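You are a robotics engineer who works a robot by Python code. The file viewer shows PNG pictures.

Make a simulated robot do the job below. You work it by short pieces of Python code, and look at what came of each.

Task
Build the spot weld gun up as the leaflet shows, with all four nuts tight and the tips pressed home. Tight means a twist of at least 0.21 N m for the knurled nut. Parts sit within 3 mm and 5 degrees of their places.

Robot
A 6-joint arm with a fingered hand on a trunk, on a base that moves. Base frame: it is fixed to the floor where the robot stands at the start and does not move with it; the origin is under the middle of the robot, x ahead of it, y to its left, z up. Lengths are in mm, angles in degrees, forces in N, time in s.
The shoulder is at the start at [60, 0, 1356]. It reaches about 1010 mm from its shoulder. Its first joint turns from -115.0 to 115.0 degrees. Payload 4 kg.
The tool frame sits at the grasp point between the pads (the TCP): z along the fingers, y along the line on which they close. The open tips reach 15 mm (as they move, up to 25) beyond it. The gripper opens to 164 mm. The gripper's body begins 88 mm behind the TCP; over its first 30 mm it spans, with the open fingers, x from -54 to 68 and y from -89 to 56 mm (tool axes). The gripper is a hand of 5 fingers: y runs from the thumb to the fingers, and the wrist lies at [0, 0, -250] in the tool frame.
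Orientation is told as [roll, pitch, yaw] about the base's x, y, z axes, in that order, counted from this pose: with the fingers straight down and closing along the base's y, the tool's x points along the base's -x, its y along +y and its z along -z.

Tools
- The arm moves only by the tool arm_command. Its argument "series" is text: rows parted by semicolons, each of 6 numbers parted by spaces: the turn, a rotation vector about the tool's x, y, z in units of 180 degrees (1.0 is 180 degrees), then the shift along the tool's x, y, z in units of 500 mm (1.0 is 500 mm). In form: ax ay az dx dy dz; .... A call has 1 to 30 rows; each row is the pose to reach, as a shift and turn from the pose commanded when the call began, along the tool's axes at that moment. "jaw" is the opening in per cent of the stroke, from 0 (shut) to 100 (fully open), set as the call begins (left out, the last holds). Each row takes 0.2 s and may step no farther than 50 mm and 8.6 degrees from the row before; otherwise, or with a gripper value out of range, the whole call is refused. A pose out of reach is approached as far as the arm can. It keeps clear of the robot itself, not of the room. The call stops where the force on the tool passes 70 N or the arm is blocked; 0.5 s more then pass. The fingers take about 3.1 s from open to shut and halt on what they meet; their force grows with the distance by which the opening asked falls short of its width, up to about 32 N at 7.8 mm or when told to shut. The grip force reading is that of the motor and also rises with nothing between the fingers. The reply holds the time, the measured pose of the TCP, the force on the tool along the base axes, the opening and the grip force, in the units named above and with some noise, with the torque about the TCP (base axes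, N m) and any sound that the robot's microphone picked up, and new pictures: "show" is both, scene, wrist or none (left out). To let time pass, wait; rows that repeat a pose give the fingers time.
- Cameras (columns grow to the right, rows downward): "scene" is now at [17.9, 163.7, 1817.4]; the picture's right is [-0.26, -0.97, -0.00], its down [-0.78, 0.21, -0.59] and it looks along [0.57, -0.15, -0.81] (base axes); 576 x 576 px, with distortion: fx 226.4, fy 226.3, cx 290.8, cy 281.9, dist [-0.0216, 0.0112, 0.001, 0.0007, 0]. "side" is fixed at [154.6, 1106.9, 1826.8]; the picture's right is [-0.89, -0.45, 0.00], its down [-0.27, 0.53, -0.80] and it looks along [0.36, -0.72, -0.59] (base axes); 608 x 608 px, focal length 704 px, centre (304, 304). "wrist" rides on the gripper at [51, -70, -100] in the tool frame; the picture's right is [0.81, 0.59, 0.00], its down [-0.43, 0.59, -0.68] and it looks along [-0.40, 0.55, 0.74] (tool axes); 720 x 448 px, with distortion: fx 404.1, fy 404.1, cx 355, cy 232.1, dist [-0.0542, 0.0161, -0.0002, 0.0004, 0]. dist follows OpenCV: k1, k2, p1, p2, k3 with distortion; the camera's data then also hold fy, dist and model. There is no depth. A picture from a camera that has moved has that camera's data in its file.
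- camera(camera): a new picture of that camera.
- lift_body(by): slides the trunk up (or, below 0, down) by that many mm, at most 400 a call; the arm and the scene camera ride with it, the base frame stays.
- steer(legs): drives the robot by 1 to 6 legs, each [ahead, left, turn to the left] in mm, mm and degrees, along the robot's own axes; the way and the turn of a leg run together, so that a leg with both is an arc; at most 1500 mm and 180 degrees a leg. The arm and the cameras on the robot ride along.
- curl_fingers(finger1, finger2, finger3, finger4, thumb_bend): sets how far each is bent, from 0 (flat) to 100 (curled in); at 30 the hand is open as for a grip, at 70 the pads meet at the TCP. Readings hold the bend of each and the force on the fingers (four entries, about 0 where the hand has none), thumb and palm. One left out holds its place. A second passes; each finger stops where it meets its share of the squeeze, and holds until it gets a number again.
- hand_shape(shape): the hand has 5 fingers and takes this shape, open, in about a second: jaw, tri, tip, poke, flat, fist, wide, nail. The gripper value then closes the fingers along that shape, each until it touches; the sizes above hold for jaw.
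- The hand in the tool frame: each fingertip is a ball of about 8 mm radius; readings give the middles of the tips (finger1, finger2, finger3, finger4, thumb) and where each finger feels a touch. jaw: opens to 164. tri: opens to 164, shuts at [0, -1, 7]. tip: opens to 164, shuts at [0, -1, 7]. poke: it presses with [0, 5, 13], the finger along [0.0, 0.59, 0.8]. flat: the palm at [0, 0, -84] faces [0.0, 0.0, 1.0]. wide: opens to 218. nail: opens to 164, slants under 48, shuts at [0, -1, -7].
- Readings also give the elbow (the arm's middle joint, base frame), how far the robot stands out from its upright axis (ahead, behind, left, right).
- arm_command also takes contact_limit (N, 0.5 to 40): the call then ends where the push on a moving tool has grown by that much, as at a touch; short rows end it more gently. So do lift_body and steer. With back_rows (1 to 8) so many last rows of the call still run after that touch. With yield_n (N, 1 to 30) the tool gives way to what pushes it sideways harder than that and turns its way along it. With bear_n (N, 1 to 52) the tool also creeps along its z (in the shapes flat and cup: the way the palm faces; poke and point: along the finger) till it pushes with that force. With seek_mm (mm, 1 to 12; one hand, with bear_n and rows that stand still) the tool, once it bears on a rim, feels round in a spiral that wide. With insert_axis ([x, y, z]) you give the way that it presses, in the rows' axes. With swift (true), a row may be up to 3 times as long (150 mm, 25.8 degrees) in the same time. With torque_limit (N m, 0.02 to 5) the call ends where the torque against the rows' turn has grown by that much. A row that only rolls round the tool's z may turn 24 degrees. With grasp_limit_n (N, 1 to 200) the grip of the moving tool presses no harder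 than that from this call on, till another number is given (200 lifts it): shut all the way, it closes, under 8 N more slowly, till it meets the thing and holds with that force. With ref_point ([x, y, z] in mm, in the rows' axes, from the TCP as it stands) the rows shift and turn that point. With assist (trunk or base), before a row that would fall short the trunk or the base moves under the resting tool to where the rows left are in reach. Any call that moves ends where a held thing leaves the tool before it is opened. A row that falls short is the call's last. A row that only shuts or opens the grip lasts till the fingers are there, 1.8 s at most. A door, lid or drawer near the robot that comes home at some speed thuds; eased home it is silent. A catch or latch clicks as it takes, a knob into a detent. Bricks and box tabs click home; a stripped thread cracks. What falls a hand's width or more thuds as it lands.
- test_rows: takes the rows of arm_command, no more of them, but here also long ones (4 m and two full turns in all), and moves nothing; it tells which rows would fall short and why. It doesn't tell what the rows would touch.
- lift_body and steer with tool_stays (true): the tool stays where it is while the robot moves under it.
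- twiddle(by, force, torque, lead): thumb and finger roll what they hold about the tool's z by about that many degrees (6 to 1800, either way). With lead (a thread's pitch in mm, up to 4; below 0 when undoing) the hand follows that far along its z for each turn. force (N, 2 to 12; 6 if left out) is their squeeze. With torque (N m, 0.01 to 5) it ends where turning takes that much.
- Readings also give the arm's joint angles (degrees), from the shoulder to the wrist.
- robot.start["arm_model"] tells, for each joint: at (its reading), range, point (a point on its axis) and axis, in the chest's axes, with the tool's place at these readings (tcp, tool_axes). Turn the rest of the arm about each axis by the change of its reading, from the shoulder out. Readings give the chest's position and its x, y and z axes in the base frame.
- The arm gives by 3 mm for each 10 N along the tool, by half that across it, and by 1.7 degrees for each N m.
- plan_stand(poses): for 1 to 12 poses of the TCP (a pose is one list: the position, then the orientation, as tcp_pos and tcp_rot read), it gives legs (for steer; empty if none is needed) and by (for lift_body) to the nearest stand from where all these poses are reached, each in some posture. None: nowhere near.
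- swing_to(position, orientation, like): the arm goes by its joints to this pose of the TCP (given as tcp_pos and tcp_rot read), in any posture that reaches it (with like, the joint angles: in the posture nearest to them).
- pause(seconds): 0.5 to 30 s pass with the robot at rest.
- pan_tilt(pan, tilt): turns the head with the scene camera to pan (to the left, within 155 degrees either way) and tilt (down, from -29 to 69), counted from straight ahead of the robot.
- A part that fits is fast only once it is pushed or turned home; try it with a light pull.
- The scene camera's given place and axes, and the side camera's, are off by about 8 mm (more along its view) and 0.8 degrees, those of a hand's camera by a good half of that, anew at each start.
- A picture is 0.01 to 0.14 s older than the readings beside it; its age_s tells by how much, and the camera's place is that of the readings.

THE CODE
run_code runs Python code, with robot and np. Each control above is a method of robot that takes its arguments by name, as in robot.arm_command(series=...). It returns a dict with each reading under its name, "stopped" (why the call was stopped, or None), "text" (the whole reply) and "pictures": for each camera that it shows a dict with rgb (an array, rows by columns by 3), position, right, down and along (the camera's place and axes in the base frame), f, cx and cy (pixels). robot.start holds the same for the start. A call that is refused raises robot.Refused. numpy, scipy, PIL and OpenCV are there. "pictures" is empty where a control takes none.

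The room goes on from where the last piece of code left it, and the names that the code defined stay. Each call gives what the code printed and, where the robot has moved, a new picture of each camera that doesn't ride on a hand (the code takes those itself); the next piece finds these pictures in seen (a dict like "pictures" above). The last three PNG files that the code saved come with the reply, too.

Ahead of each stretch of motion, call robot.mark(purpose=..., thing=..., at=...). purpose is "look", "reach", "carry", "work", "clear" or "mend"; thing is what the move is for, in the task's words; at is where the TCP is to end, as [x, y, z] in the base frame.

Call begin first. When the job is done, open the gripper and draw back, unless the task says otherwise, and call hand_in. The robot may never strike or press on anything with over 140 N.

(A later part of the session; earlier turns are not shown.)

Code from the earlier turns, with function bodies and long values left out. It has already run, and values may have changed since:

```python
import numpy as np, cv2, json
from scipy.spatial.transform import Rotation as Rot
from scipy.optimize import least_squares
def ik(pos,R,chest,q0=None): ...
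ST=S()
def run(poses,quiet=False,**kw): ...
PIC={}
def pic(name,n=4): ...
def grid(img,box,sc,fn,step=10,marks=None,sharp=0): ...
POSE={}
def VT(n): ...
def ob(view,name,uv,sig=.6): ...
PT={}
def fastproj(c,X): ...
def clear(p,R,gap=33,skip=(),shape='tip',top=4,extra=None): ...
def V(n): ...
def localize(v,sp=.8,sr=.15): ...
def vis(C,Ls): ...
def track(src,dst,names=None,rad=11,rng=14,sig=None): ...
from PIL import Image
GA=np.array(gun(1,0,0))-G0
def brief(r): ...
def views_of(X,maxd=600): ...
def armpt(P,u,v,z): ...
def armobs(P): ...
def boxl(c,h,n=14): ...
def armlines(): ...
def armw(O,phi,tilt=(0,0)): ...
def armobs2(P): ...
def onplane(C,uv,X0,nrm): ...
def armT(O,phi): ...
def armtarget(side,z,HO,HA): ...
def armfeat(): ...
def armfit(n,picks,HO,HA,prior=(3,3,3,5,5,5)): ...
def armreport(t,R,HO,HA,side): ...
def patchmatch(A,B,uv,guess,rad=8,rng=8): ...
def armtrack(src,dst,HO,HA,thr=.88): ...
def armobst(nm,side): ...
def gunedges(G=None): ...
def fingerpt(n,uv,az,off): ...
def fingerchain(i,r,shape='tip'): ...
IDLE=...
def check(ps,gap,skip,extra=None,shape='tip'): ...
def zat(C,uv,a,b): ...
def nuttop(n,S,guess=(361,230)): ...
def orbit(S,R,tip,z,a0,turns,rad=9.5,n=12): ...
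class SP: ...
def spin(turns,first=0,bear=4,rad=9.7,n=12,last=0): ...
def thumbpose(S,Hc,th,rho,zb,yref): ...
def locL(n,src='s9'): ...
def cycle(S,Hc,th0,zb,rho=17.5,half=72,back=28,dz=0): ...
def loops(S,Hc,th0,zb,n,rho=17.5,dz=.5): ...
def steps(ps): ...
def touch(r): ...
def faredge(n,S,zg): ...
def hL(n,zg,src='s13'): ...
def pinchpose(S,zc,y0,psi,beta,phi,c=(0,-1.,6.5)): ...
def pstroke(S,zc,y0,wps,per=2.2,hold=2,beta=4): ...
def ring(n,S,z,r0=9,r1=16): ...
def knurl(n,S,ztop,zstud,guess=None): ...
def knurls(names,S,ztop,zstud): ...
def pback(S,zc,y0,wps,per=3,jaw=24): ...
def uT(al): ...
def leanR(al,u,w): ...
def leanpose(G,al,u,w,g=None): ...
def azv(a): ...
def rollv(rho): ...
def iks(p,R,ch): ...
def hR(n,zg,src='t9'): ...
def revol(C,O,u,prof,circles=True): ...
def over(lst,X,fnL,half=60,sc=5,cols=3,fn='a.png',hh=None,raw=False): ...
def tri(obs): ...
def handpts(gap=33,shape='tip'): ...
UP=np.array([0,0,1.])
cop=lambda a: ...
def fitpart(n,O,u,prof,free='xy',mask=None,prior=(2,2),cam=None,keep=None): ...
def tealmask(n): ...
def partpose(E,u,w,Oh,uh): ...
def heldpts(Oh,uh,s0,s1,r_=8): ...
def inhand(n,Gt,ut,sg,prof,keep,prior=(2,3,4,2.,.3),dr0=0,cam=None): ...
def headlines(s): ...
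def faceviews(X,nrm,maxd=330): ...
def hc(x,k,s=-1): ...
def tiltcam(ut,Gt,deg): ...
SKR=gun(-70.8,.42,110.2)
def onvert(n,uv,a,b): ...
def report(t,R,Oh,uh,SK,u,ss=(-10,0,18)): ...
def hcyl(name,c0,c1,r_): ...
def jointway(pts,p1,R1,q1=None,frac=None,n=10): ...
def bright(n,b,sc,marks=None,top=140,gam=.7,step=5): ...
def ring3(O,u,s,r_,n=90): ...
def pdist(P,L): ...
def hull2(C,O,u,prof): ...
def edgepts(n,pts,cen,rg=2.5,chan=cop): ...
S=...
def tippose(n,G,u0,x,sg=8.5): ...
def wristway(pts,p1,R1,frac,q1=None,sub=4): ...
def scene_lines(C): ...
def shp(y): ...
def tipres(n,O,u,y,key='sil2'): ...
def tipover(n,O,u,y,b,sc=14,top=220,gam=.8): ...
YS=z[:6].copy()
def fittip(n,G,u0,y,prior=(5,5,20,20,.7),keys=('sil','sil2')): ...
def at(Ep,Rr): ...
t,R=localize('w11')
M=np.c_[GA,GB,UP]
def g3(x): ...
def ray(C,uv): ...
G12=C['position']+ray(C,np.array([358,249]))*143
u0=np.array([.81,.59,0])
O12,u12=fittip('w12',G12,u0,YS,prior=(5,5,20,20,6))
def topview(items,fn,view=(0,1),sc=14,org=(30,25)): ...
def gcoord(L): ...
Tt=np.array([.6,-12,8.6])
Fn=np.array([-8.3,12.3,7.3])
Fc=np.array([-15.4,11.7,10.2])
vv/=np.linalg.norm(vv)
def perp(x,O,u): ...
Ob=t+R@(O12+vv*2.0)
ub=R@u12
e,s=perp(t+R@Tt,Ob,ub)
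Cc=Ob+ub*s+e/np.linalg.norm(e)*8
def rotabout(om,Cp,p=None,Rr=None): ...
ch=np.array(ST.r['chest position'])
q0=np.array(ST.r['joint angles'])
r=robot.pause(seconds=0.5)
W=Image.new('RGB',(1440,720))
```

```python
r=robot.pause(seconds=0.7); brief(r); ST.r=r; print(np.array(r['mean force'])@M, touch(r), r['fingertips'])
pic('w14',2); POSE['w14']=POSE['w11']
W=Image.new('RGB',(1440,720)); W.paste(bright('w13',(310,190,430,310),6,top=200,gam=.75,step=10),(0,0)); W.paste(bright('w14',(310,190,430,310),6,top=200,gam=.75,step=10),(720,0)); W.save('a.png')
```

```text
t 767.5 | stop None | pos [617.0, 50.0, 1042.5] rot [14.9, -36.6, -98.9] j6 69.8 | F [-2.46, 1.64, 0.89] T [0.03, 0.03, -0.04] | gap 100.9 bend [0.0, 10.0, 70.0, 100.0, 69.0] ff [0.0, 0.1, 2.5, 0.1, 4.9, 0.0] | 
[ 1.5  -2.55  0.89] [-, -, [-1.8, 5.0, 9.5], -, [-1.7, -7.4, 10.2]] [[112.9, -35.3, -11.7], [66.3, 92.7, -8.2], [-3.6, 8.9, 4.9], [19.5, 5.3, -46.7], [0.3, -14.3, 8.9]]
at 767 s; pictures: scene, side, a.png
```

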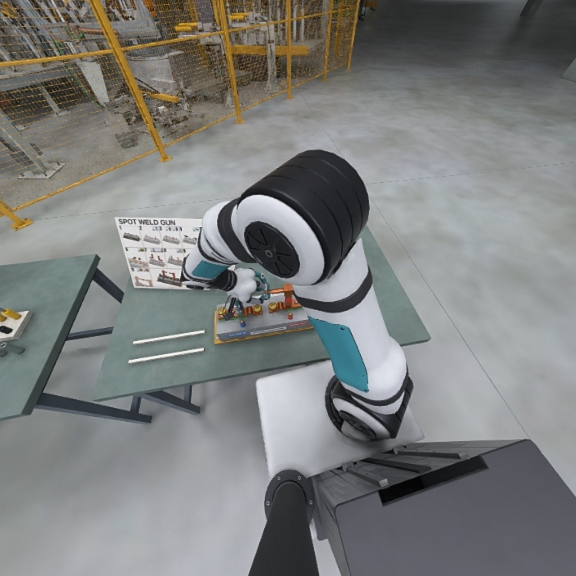

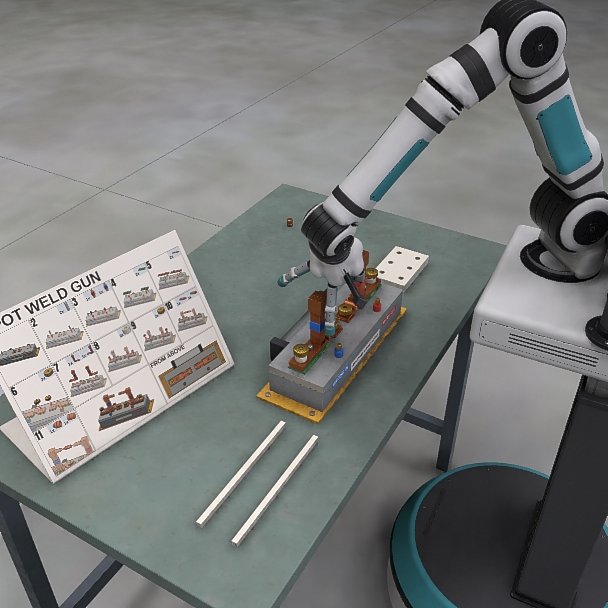

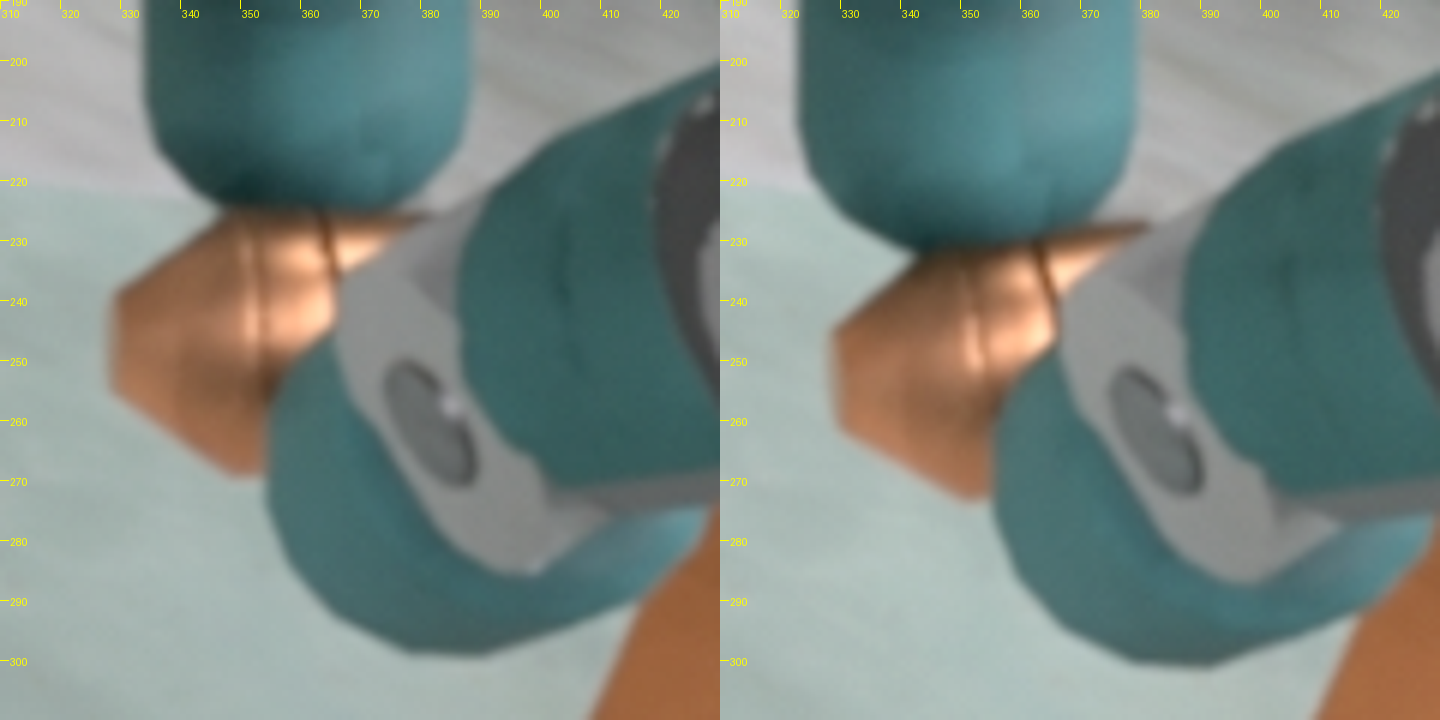

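```python
W=Image.new('RGB',(1500,700)); 
for i,n in enumerate(('w13','w14')): W.paste(bright(n,(320,212,395,282),10,top=200,gam=.75,step=5),(750*i,0))
W.save('a.png')
lf=[k for k in PIC if not k.startswith(('w','u','v'))]; print(lf)
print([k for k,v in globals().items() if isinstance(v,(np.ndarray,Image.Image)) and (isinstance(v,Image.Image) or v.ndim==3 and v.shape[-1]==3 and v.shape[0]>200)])
```

```text
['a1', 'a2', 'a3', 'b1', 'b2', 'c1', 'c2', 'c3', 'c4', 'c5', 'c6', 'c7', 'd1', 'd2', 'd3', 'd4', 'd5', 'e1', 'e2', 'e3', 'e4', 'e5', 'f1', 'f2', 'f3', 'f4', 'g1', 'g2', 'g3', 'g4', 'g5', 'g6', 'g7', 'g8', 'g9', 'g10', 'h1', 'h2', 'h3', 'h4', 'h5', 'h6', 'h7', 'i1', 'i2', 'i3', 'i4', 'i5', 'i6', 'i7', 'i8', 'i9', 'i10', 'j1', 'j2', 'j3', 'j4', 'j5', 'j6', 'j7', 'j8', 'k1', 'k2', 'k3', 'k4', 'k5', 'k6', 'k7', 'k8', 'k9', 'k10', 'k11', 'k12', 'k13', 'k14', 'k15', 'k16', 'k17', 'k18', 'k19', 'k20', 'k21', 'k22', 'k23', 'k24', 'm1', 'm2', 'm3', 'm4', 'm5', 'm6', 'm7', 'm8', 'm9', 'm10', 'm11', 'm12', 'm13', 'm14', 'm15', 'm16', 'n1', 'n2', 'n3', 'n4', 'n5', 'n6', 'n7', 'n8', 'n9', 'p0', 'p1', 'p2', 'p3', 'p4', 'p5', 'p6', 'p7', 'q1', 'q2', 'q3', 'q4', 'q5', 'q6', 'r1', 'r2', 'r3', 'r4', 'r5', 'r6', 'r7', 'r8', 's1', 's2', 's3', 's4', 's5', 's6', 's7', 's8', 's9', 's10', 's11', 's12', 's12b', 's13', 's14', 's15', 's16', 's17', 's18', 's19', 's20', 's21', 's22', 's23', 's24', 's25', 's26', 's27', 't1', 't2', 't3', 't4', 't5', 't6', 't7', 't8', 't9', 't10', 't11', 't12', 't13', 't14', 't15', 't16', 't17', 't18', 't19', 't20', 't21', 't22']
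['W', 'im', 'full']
at 767 s; pictures: a.png
```

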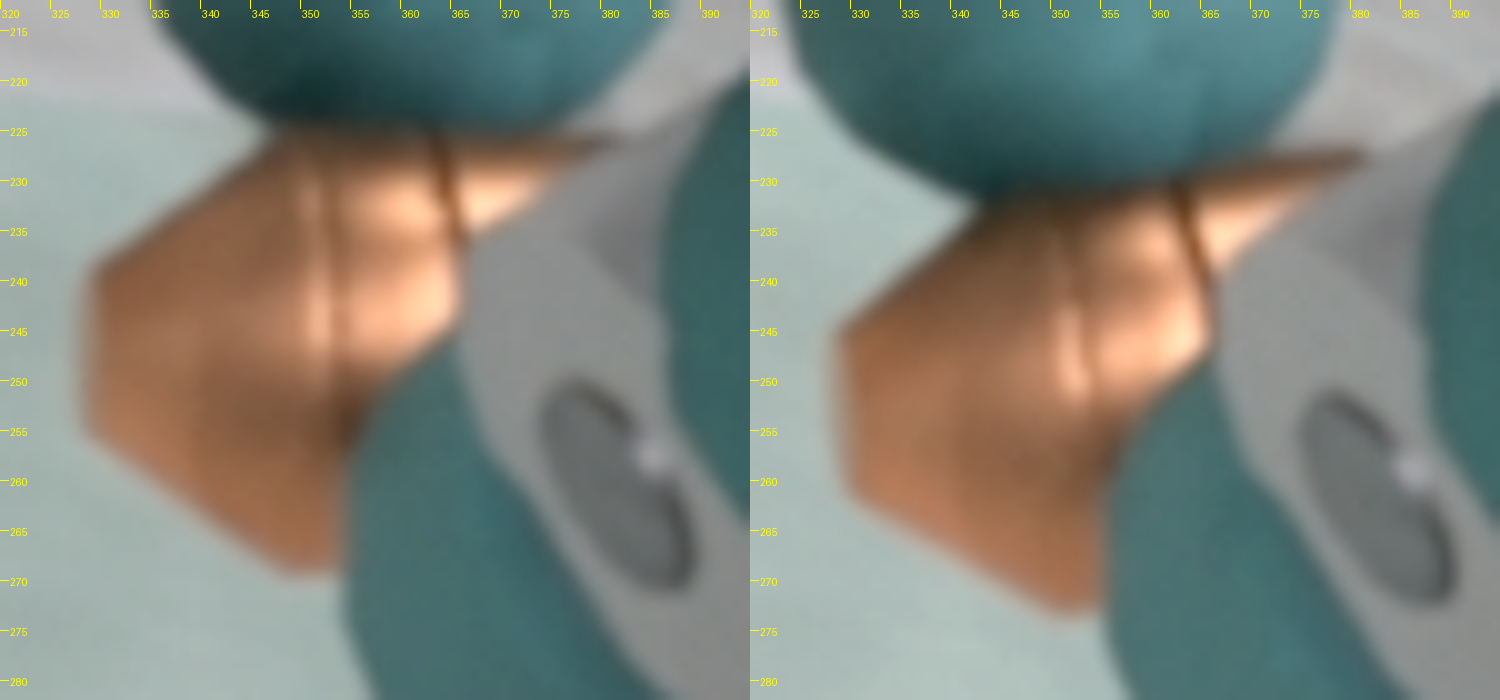

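```python
S['w13']=dict(sil=[(352.5,269.6),(348,269.4),(343,266),(337,261.8),(331.5,258),(328.2,253),(328.2,247),(328.9,240.5),(333,235.8),(339,231.3),(344,227.3),(349,224.4),(356,224.3),(363,224.4),(370,224.7),(376,225),(380,225.2)],gr=[],top=[],gv=[(363.5,225.5),(364.8,230),(365.7,234)])
S['w14']=dict(sil=[(354,273.6),(350,273.7),(345,271.2),(339,267.7),(333,264.3),(329.4,259),(328.6,252),(328.6,246),(332.5,241.7),(338,236.7),(343,232.6),(348,230.6),(355,230),(362,229.2),(369,228),(375,227.1),(380,226.4)],gr=[],top=[],gv=[(363,230.5),(364.3,234.5),(365.6,238.5)])
S['w12']['gv']=[(361.7,228),(363,233),(364.3,239),(365,243)]
TC={'w12':([[-1.2,-7.6,10.1],[-2.7,-8.1,9.9]],[]),'w13':([[-2.7,-8.1,9.9],[-1.7,-7.4,10.2]],[[-5.1,6,11.6]]),'w14':([[-1.7,-7.4,10.2],[-2.7,-8.1,9.9]],[[-1.8,5,9.5]])}
FT_={}
for n in ('w12','w13','w14'):
    P=np.array(S[n]['sil'],float); S[n]['sil2']=edgepts(n,P,P.mean(0),1.2); C=VT(n)
    def f(x,n=n,C=C):
        O,u=tippose(n,G12,u0,x); o=[tipres(n,O,u,YS,'sil')*.7,tipres(n,O,u,YS,'sil2')*.7,np.abs(pdist(np.array(S[n]['gv'],float),fastproj(C,ring3(O,u,x[5],7.8))))/.6,(x-[0,0,0,0,2,7.5])/[5,5,20,20,4,.3]]
        o.append([(np.linalg.norm(perp(np.array(c),O,u)[0])-7.8)/.8 for c in TC[n][0]+TC[n][1]]); return np.concatenate(o)
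    s_=least_squares(f,np.array([0,0,0,-5,2,7.5]),loss='soft_l1'); O,u=tippose(n,G12,u0,s_.x); FT_[n]=(O,u)
    print(n,s_.x,np.sqrt(np.diag(np.linalg.pinv(s_.jac.T@s_.jac))),'base',g3(O),'axis',R@u@M,'tilt',np.degrees(np.arccos(R@u@GA)).round(1),[ (np.round(perp(np.array(c),O,u)[1],1),np.round(R@perp(np.array(c),O,u)[0]@M,1)) for c in TC[n][0][:1]+TC[n][1]])
W=Image.new('RGB',(1500,700)); 
for i,n in enumerate(('w13','w14')): W.paste(tipover(n,*FT_[n],YS,(320,212,395,282),sc=10),(750*i,0))
W.save('a.png')
```

```text
w12 [ 0.01  0.11  2.78 -8.74  1.52  7.05] [0.06 0.13 0.69 3.05 0.6  0.36] base [46.1  0.6  0.3] axis [ 0.78  0.51 -0.35] tilt 38.6 [(np.float64(4.5), array([ 4.5, -5.8,  1.5]))]
w13 [-0.63 -0.32  1.09 -5.35  1.84  6.72] [0.06 0.15 0.71 4.01 0.67 0.41] base [45.9  0.4  0.9] axis [ 0.75  0.57 -0.35] tilt 41.8 [(np.float64(3.0), array([ 4.9, -5.6,  1.3])), (np.float64(8.3), array([-1.1,  5.3,  6.2]))]
w14 [ 0.73 -0.49  5.44 -5.33  2.16  6.69] [0.06 0.14 0.68 5.16 0.69 0.52] base [45.5  0.2  0.2] axis [ 0.74  0.53 -0.41] tilt 42.3 [(np.float64(4.4), array([ 4.9, -5.2,  2.1])), (np.float64(10.2), array([1.7, 3.6, 7.7]))]
at 767 s; pictures: a.png
```

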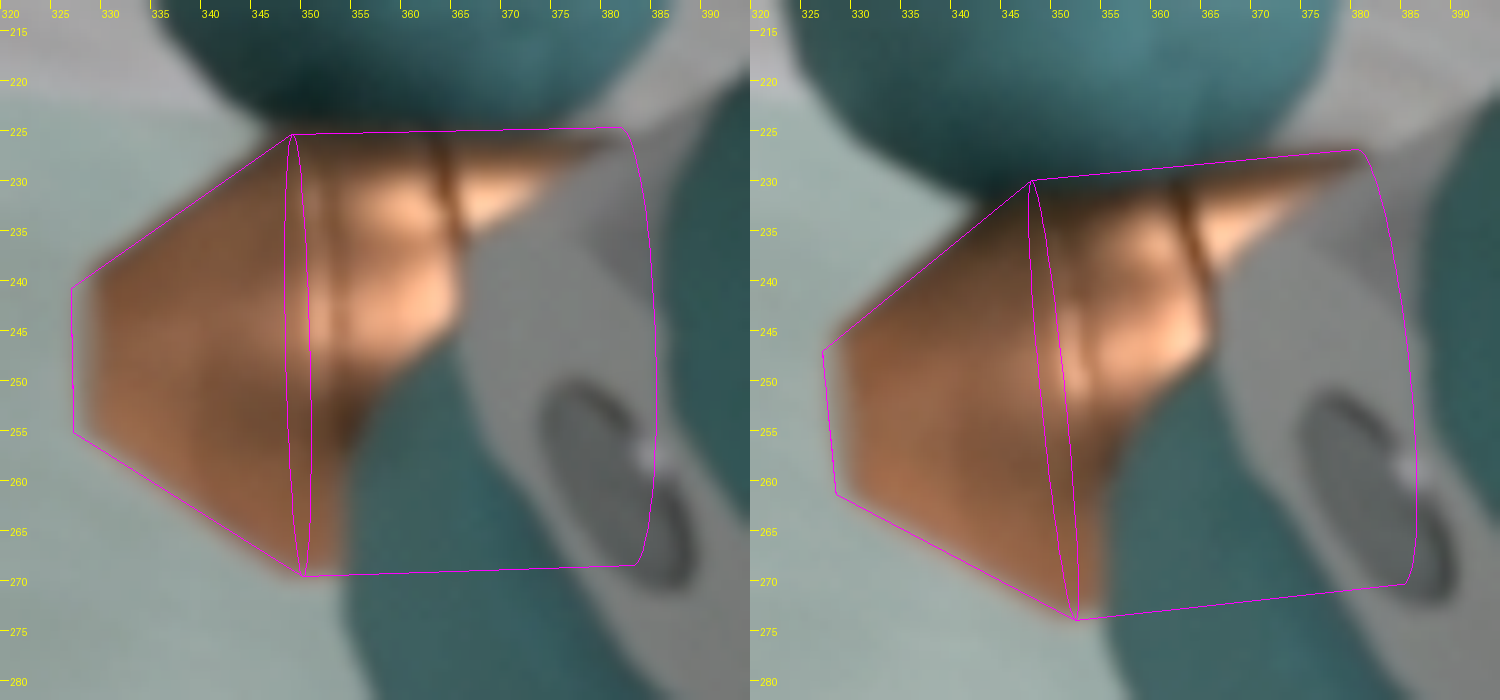

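```python
robot.mark(purpose='mend',thing='pointed tip',at=list(np.round(t,1)))
r=robot.curl_fingers(finger3=61); ST.r=r; brief(r); print(np.array(r.get('mean force',r['ft_force']))@M, touch(r), r['fingertips'])
pic('w15',2); POSE['w15']=POSE['w11']
W=Image.new('RGB',(1440,720)); W.paste(bright('w14',(310,190,430,310),6,top=200,gam=.75,step=10),(0,0)); W.paste(bright('w15',(310,190,430,310),6,top=200,gam=.75,step=10),(720,0)); W.save('a.png')
```

```text
t 768.5 | stop None | pos [617.3, 49.7, 1042.2] rot [14.9, -36.6, -98.9] j6 69.7 | F [-1.87, 1.61, 0.36] T [0.02, 0.03, -0.02] | gap 100.7 bend [0.0, 10.0, 62.0, 100.0, 69.0] ff [0.1, 0.1, 0.0, 0.0, 2.4, 0.0] | 
[ 1.5  -1.96  0.36] [-, -, -, -, [-2.1, -8.8, 11.1]] [[112.9, -35.3, -11.7], [66.3, 92.7, -8.2], [-14.0, 22.2, 3.1], [19.5, 5.3, -46.7], [-0.2, -15.0, 9.6]]
at 769 s; pictures: scene, side, a.png
```

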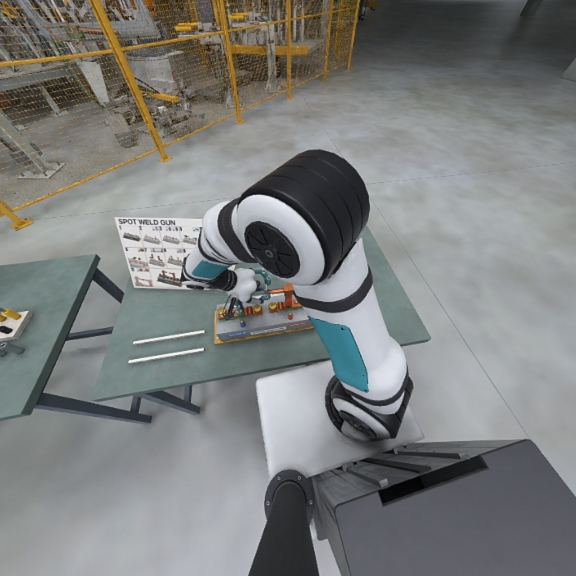

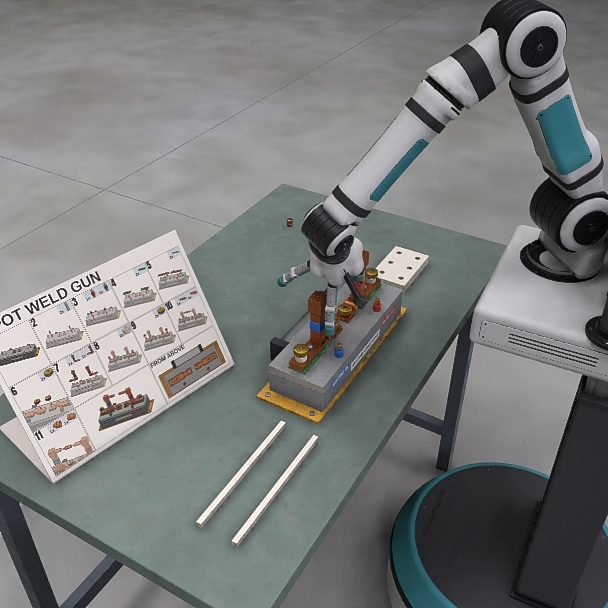

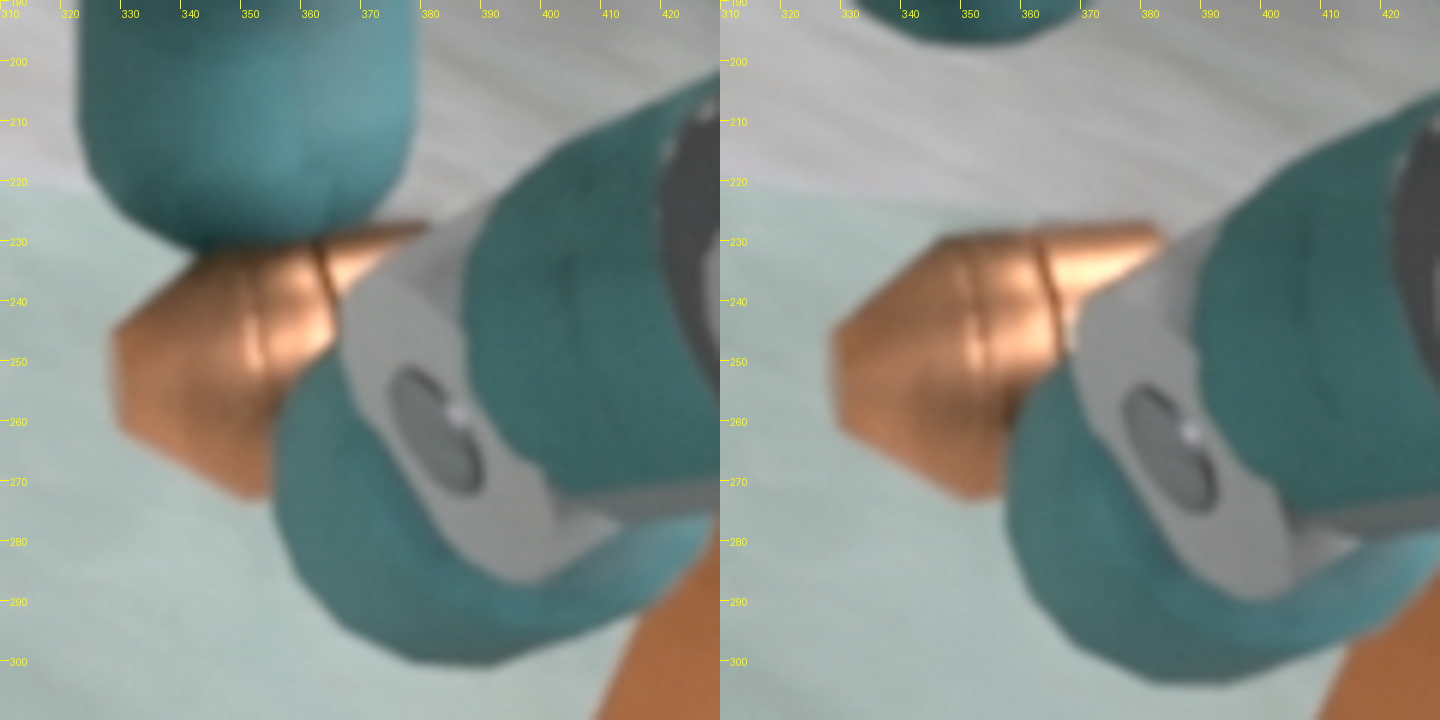

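```python
S['w15']=dict(sil=[(356,273),(351,273.5),(345,270.8),(339,267.3),(333,263.8),(329.2,259),(328.3,252),(328.3,245.7),(332.5,241),(338,236),(343,231.8),(348,228.9),(355,228),(362,227.2),(369,226.6),(375,226.2),(380.5,226.1),(383.3,229)],gr=[],top=[],gv=[(363,229.5),(364.8,234.5),(366.3,240),(367,247)])
def fitside(n,G,u0,tcs,x0=(0,0,0,0,0,7.0),pr=(5,5,20,20,3,.4)):
    P=np.array(S[n]['sil'],float); S[n]['sil2']=edgepts(n,P,P.mean(0),1.2); C=VT(n)
    def f(x):
        O,u=tippose(n,G,u0,x); o=[tipres(n,O,u,YS,'sil')*.7,tipres(n,O,u,YS,'sil2')*.7,(x-x0)/np.array(pr)]
        if S[n].get('gv'): o.append(np.abs(pdist(np.array(S[n]['gv'],float),fastproj(C,ring3(O,u,x[5],7.8))))/.6)
        o.append([(np.linalg.norm(perp(np.array(c),O,u)[0])-7.8)/.8 for c in tcs]); return np.concatenate(o)
    s_=least_squares(f,np.array(x0,float),loss='soft_l1'); O,u=tippose(n,G,u0,s_.x); FT_[n]=(O,u)
    print(n,s_.x,'base',g3(O),'axis',R@u@M,'tilt',np.degrees(np.arccos(R@u@GA)).round(1),[ (np.round(perp(np.array(c),O,u)[1],1),np.round(R@perp(np.array(c),O,u)[0]@M,1)) for c in tcs]); return O,u
O14,u14=FT_['w14']
O15,u15=fitside('w15',O14+u14*8.5,u14,[[-2.1,-8.8,11.1]])
tipover('w15',O15,u15,YS,(320,212,395,282),sc=10).save('a.png')
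Tt=np.array([-.2,-14.5,9.6]); Ob=t+R@O15; ub=R@u15
e,s=perp(t+R@Tt,Ob,ub); Cc=Ob+ub*s+e/np.linalg.norm(e)*7.9; print('thumb',g3(Tt),np.linalg.norm(e),s,'contact',np.round((Cc-SKR)@M,1))
Cr=Cc+.4*(t+R@Tt-Cc)
for om in [(0,0,0),(10,10,0),(20,20,0),(25,25,0),(30,30,0),(30,30,-8),(35,25,0),(25,35,0),(35,35,0),(35,35,-10),(40,30,-10)]:
    p,Rr=rotabout(om,Cr); T_=p+Rr@Tt; F_=p+Rr@Fn; d=F_-T_; d/=np.linalg.norm(d); n=np.cross(d,ub); n/=np.linalg.norm(n)
    eF,sF=perp(F_,Ob,ub); eT,sT=perp(T_,Ob,ub); q,ok=ik(p,Rr,ch,q0); f2=p+Rr@np.array([10,14.5,7.2]); e2,s2=perp(f2,Ob,ub)
    print(om,'h %.1f'%((Ob-T_)@n),'T r,s %.1f %.1f'%(np.linalg.norm(eT),sT),'F r,s %.1f %.1f'%(np.linalg.norm(eF),sF),'f2 r,s %.1f %.1f'%(np.linalg.norm(e2),s2),np.round((F_-SKR)@M,1),q.round(),ok,clear(p,Rr,30,(),'two',3))
```

```text
w15 [-0.17 -0.09 -0.   -0.01 -1.47  5.5 ] base [46.6 -0.7  0.8] axis [ 0.74  0.53 -0.41] tilt 42.3 [(np.float64(3.3), array([ 3.7, -5. ,  0.3]))]
thumb [54.8 -9.7 -1.4] 12.180660600749894 2.2745574860258873 contact [52.5 -6.1 -0.9]
(0, 0, 0) h -5.9 T r,s 12.2 2.3 F r,s 17.8 8.0 f2 r,s 11.8 25.1 [51.3 15.4 10.7] [-42.  21.   0. 119. -38.  65.  70.] True [(2.1, 'aLhead', 'f1'), (4.2, 'aLpost', 'f1'), (4.7, 'shankR', 'th')]
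(10, 10, 0) h -4.1 T r,s 12.1 2.0 F r,s 16.2 9.6 f2 r,s 9.8 26.1 [49.7 17.1  6. ] [-35.  18.   0. 118. -26.  61.  53.] True [(1.6, 'aLhead', 'f1'), (4.4, 'shankR', 'th'), (8.8, 'aLpost', 'f1')]
(20, 20, 0) h -2.3 T r,s 11.9 1.7 F r,s 14.8 11.5 f2 r,s 7.7 27.2 [48.8 17.9  0.9] [-28.  18.   0. 115. -13.  61.  35.] True [(3.5, 'aLhead', 'f1'), (3.6, 'shankR', 'th'), (15.6, 'aLpost', 'f1')]
(25, 25, 0) h -1.3 T r,s 11.8 1.6 F r,s 14.2 12.6 f2 r,s 6.6 27.7 [48.8 18.  -1.7] [-24.  19.   0. 114.  -6.  63.  26.] True [(3.0, 'shankR', 'th'), (5.8, 'aLhead', 'f1'), (18.9, 'shankL', 'f1')]
(30, 30, 0) h -0.4 T r,s 11.6 1.5 F r,s 13.6 13.7 f2 r,s 5.6 28.2 [49.  17.8 -4.3] [-21.  21.   0. 112.   0.  65.  18.] True [(2.3, 'shankR', 'th'), (9.1, 'aLhead', 'f1'), (22.2, 'shankL', 'f1')]
(30, 30, -8) h 0.4 T r,s 11.6 1.8 F r,s 14.9 11.1 f2 r,s 6.7 26.9 [45.7 16.9 -5. ] [-20.  23.   0. 110.   1.  68.  24.] True [(-4.7, 'aLhead', 'f1'), (2.7, 'shankR', 'th'), (14.2, 'shankL', 'f1')]
(35, 25, 0) h 0.2 T r,s 11.6 1.5 F r,s 13.1 14.9 f2 r,s 2.5 29.3 [49.7 17.7 -6. ] [-22.  25.   0. 107.  -3.  71.  19.] True [(1.9, 'shankR', 'th'), (7.8, 'aLhead', 'f1'), (20.5, 'shankL', 'f1')]
(25, 35, 0) h -0.8 T r,s 11.7 1.4 F r,s 14.3 12.4 f2 r,s 8.6 26.8 [48.  17.8 -2.7] [-19.  17.   0. 117.   3.  58.  17.] True [(2.6, 'shankR', 'th'), (9.8, 'aLhead', 'f1'), (23.9, 'shankL', 'f1')]
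(35, 35, 0) h 0.6 T r,s 11.4 1.4 F r,s 13.2 14.9 f2 r,s 4.5 28.7 [49.3 17.4 -6.9] [-17.  23.   0. 110.   6.  68.  11.] True [(1.5, 'shankR', 'th'), (13.3, 'aLhead', 'f1'), (26.4, 'shankL', 'f1')]
(35, 35, -10) h 1.5 T r,s 11.4 1.7 F r,s 15.0 11.6 f2 r,s 6.1 27.1 [45.3 16.1 -7.9] [-16.  25.   0. 108.   7.  71.  18.] True [(-3.0, 'aLhead', 'f1'), (2.0, 'shankR', 'th'), (17.1, 'shankL', 'f1')]
(40, 30, -10) h 2.0 T r,s 11.4 1.8 F r,s 14.9 12.6 f2 r,s 4.9 28.1 [46.  15.9 -9.3] [-18.  29.   0. 103.   4.  77.  20.] True [(-4.6, 'aLhead', 'f1'), (1.7, 'shankR', 'th'), (14.5, 'shankL', 'f1')]
at 769 s; pictures: a.png
```

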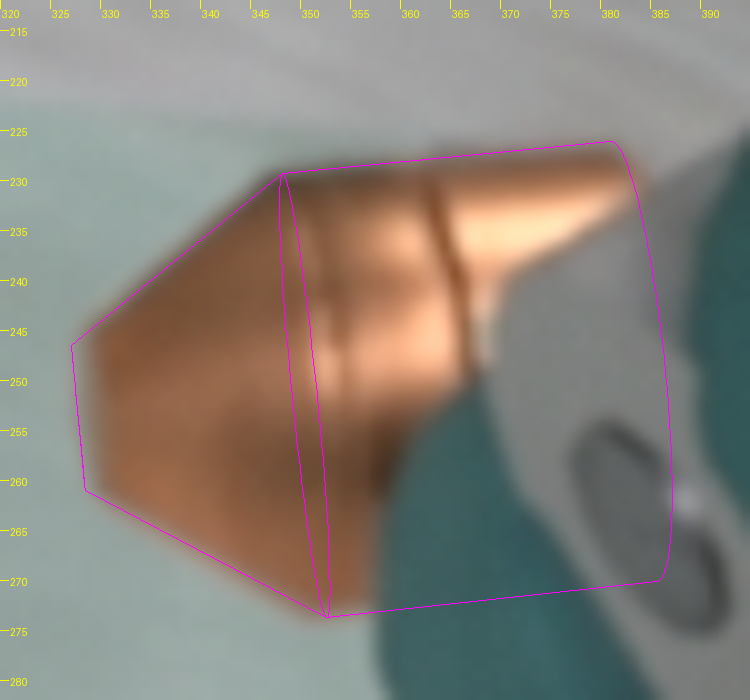

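```python
Ob=t+R@(O15+vv*.7); e,s=perp(t+R@Tt,Ob,ub); nT=-e/np.linalg.norm(e); Cc=Ob+ub*s-nT*7.9; Cr=Cc+.55*(t+R@Tt-Cc)
ST.p=t.copy(); ST.R=R.copy()
OM=np.array([25,25,-3.])/3
ps=[]
for k,f_ in enumerate((.12,.35,.62,.87,1)):
    p,Rr=rotabout(OM*f_,Cr); ps.append((p+nT*.8*min(1,(k+1)/2)+UP*.2*f_,Rr))
robot.mark(purpose='mend',thing='pointed tip',at=list(np.round(ps[-1][0],1)))
r=run(ps,quiet=True); brief(r); print(np.array(r['ft_force'])@M, touch(r), r['fingertips'])
pic('w16',2); track('w11','w16',rad=9,rng=10); t,R=localize('w16'); print(ST.p)
Og=R.T@(Ob-t); ug=R.T@ub
C=V('w16'); grid(C['rgb'],(60,140,520,420),3,'b.png',step=20,marks=vis(C,scene_lines(C)))
tipover('w16',Og,ug,YS,(315,205,400,290),sc=10).save('a.png')
```

```text
t 769.9 | stop None | pos [617.5, 46.3, 1039.9] rot [4.7, -28.4, -94.1] j6 56.2 | F [-2.2, 2.1, 0.3] T [0.0, 0.03, -0.01] | gap 100.6 bend [0.0, 10.0, 61.0, 100.0, 69.0] ff [0.1, 0.1, 0.0, 0.0, 2.2, 0.0] | 
[ 1.97 -2.32  0.3 ] [-, -, -, -, [-3.1, -8.9, 9.9]] [[112.9, -35.3, -11.7], [66.3, 92.7, -8.2], [-14.8, 23.5, 4.7], [19.5, 5.3, -46.7], [-0.2, -15.0, 9.6]]
lost hR100 0.85
lost bandR3 0.76
lost studR2 0.78
w16 corr [ 1.32  0.06  0.3  -0.01 -0.05  0.04] res {'bandR4': [-0.2, -0.4], 'bandR2': [0.1, 0.3]}
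  pose [ 619.     46.62 1040.72] [  4.7  -28.44 -94.13]
[ 618.93   47.61 1041.79]
at 770 s; pictures: scene, side, b.png, a.png
```

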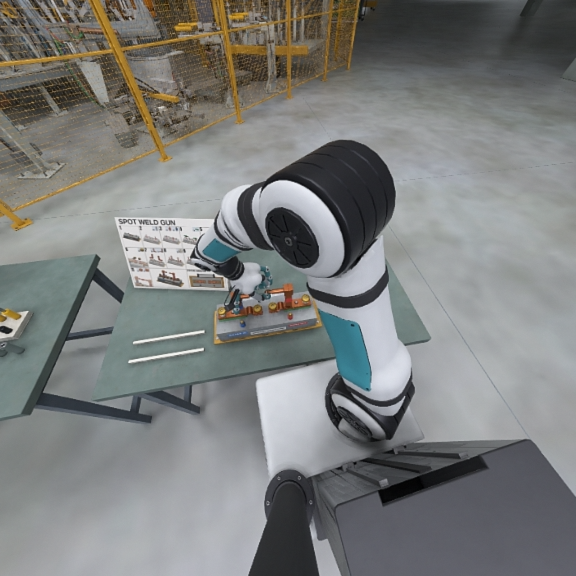

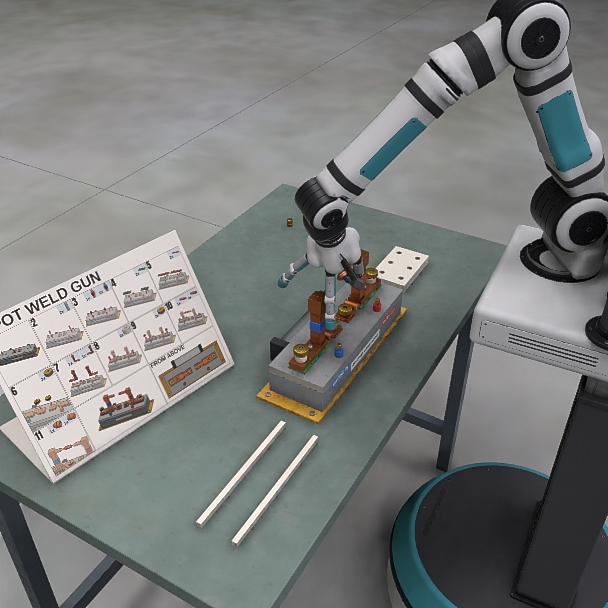

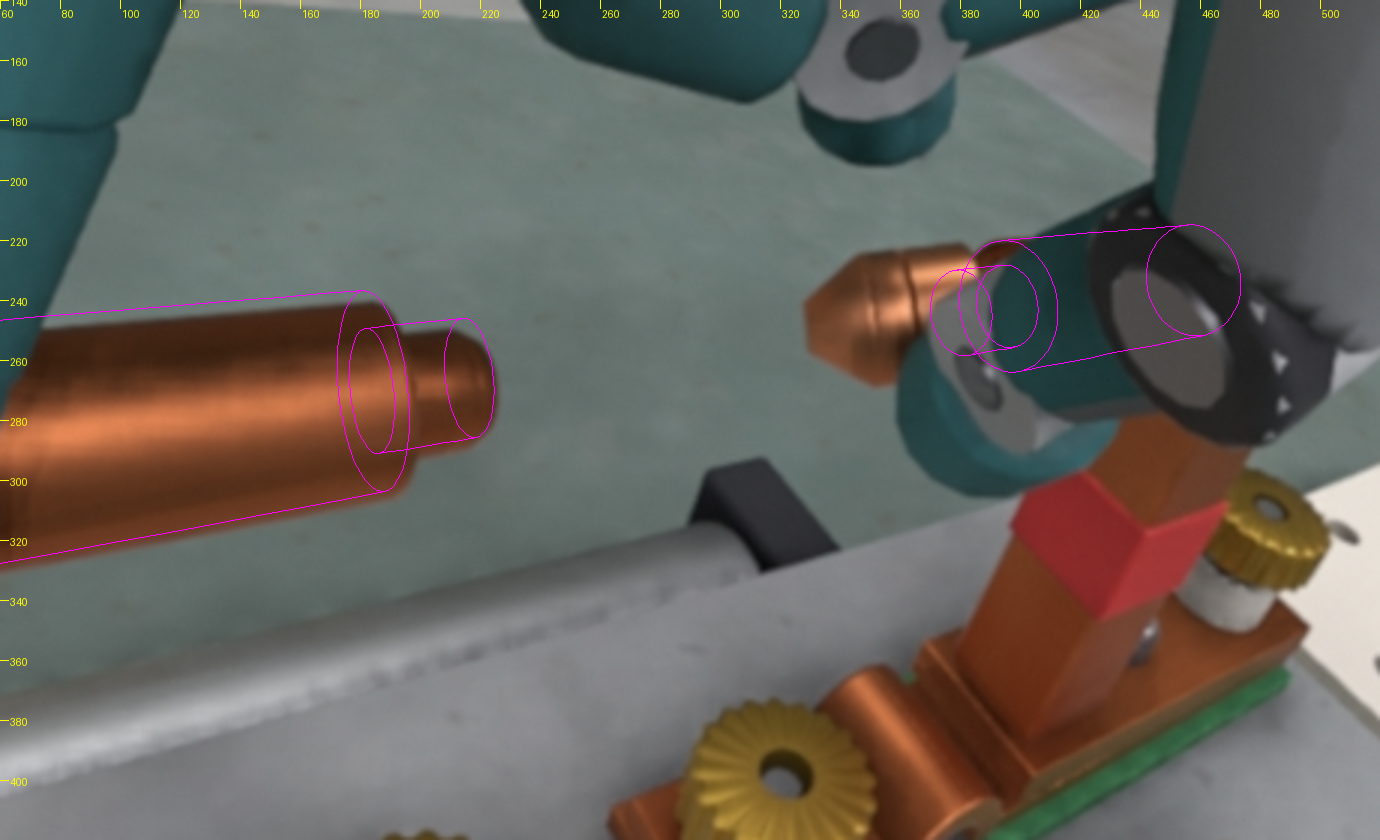

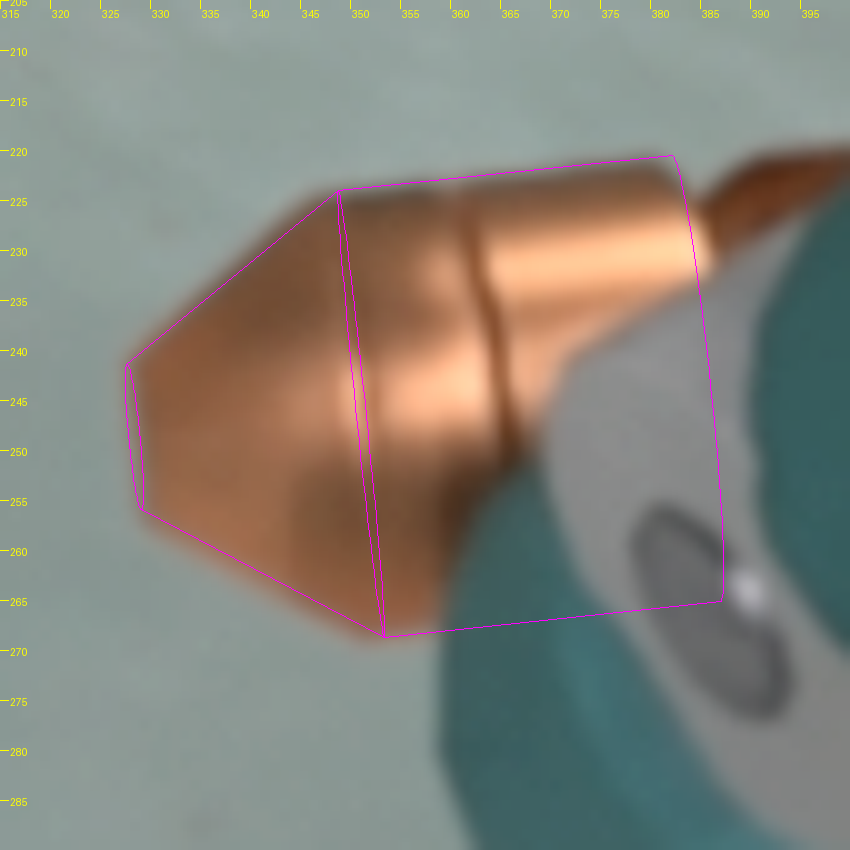

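```python
ST.p=t.copy(); ST.R=R.copy()
Tt=np.array([-.4,-15.3,9.7])
e,s=perp(t+R@Tt,Ob,ub); nT=-e/np.linalg.norm(e); Cc=Ob+ub*s-nT*7.9; Cr=Cc+.55*(t+R@Tt-Cc); print('thumb',g3(Tt),np.linalg.norm(e),s)
ps=[]
for k,f_ in enumerate((.12,.35,.62,.87,1)):
    p,Rr=rotabout(OM*f_,Cr); ps.append((p+(nT*.5+ub*.6+UP*.3)*f_,Rr))
robot.mark(purpose='mend',thing='pointed tip',at=list(np.round(ps[-1][0],1)))
r=run(ps,quiet=True); brief(r); print(np.array(r['ft_force'])@M, touch(r), r['fingertips'])
for k in ('bandR1','bandR3','studR2'): ob('w16',k,fastproj(V('w16'),PT[k])[0])
pic('w17',2); track('w16','w17',rad=9,rng=10); t,R=localize('w17'); print(ST.p)
Og=R.T@(Ob-t); ug=R.T@ub
C=V('w17'); grid(C['rgb'],(60,140,520,420),3,'b.png',step=20,marks=vis(C,scene_lines(C)))
tipover('w17',Og,ug,YS,(315,200,410,290),sc=10).save('a.png')
```

```text
thumb [53.2 -9.6 -1.9] 11.91733964220935 1.3575756610117171
t 771.4 | stop None | pos [621.5, 44.8, 1042.2] rot [-4.5, -20.0, -91.4] j6 41.7 | F [-3.0, 2.6, -0.4] T [0.04, 0.0, -0.05] | gap 100.6 bend [0.0, 10.0, 61.0, 100.0, 69.0] ff [0.0, 0.0, 0.1, 0.1, 3.1, 0.0] | 
[ 2.42 -3.14 -0.4 ] [-, -, -, -, [-3.7, -10.9, 9.2]] [[112.6, -37.7, -11.3], [66.3, 92.7, -8.2], [-14.8, 23.5, 4.7], [19.5, 5.3, -46.7], [0.2, -16.2, 10.1]]
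lost bandR1 0.33
lost bandR3 0.69
lost studR2 0.58
w17 corr [-0.8   0.61 -1.09  0.06 -0.01 -0.03] res {'bandR4': [-0.3, -0.2], 'bandR2': [0.3, 0.8]}
  pose [ 620.7    45.61 1040.63] [ -4.51 -19.98 -91.41]
[ 621.     45.2  1039.67]
at 771 s; pictures: scene, side, b.png, a.png
```

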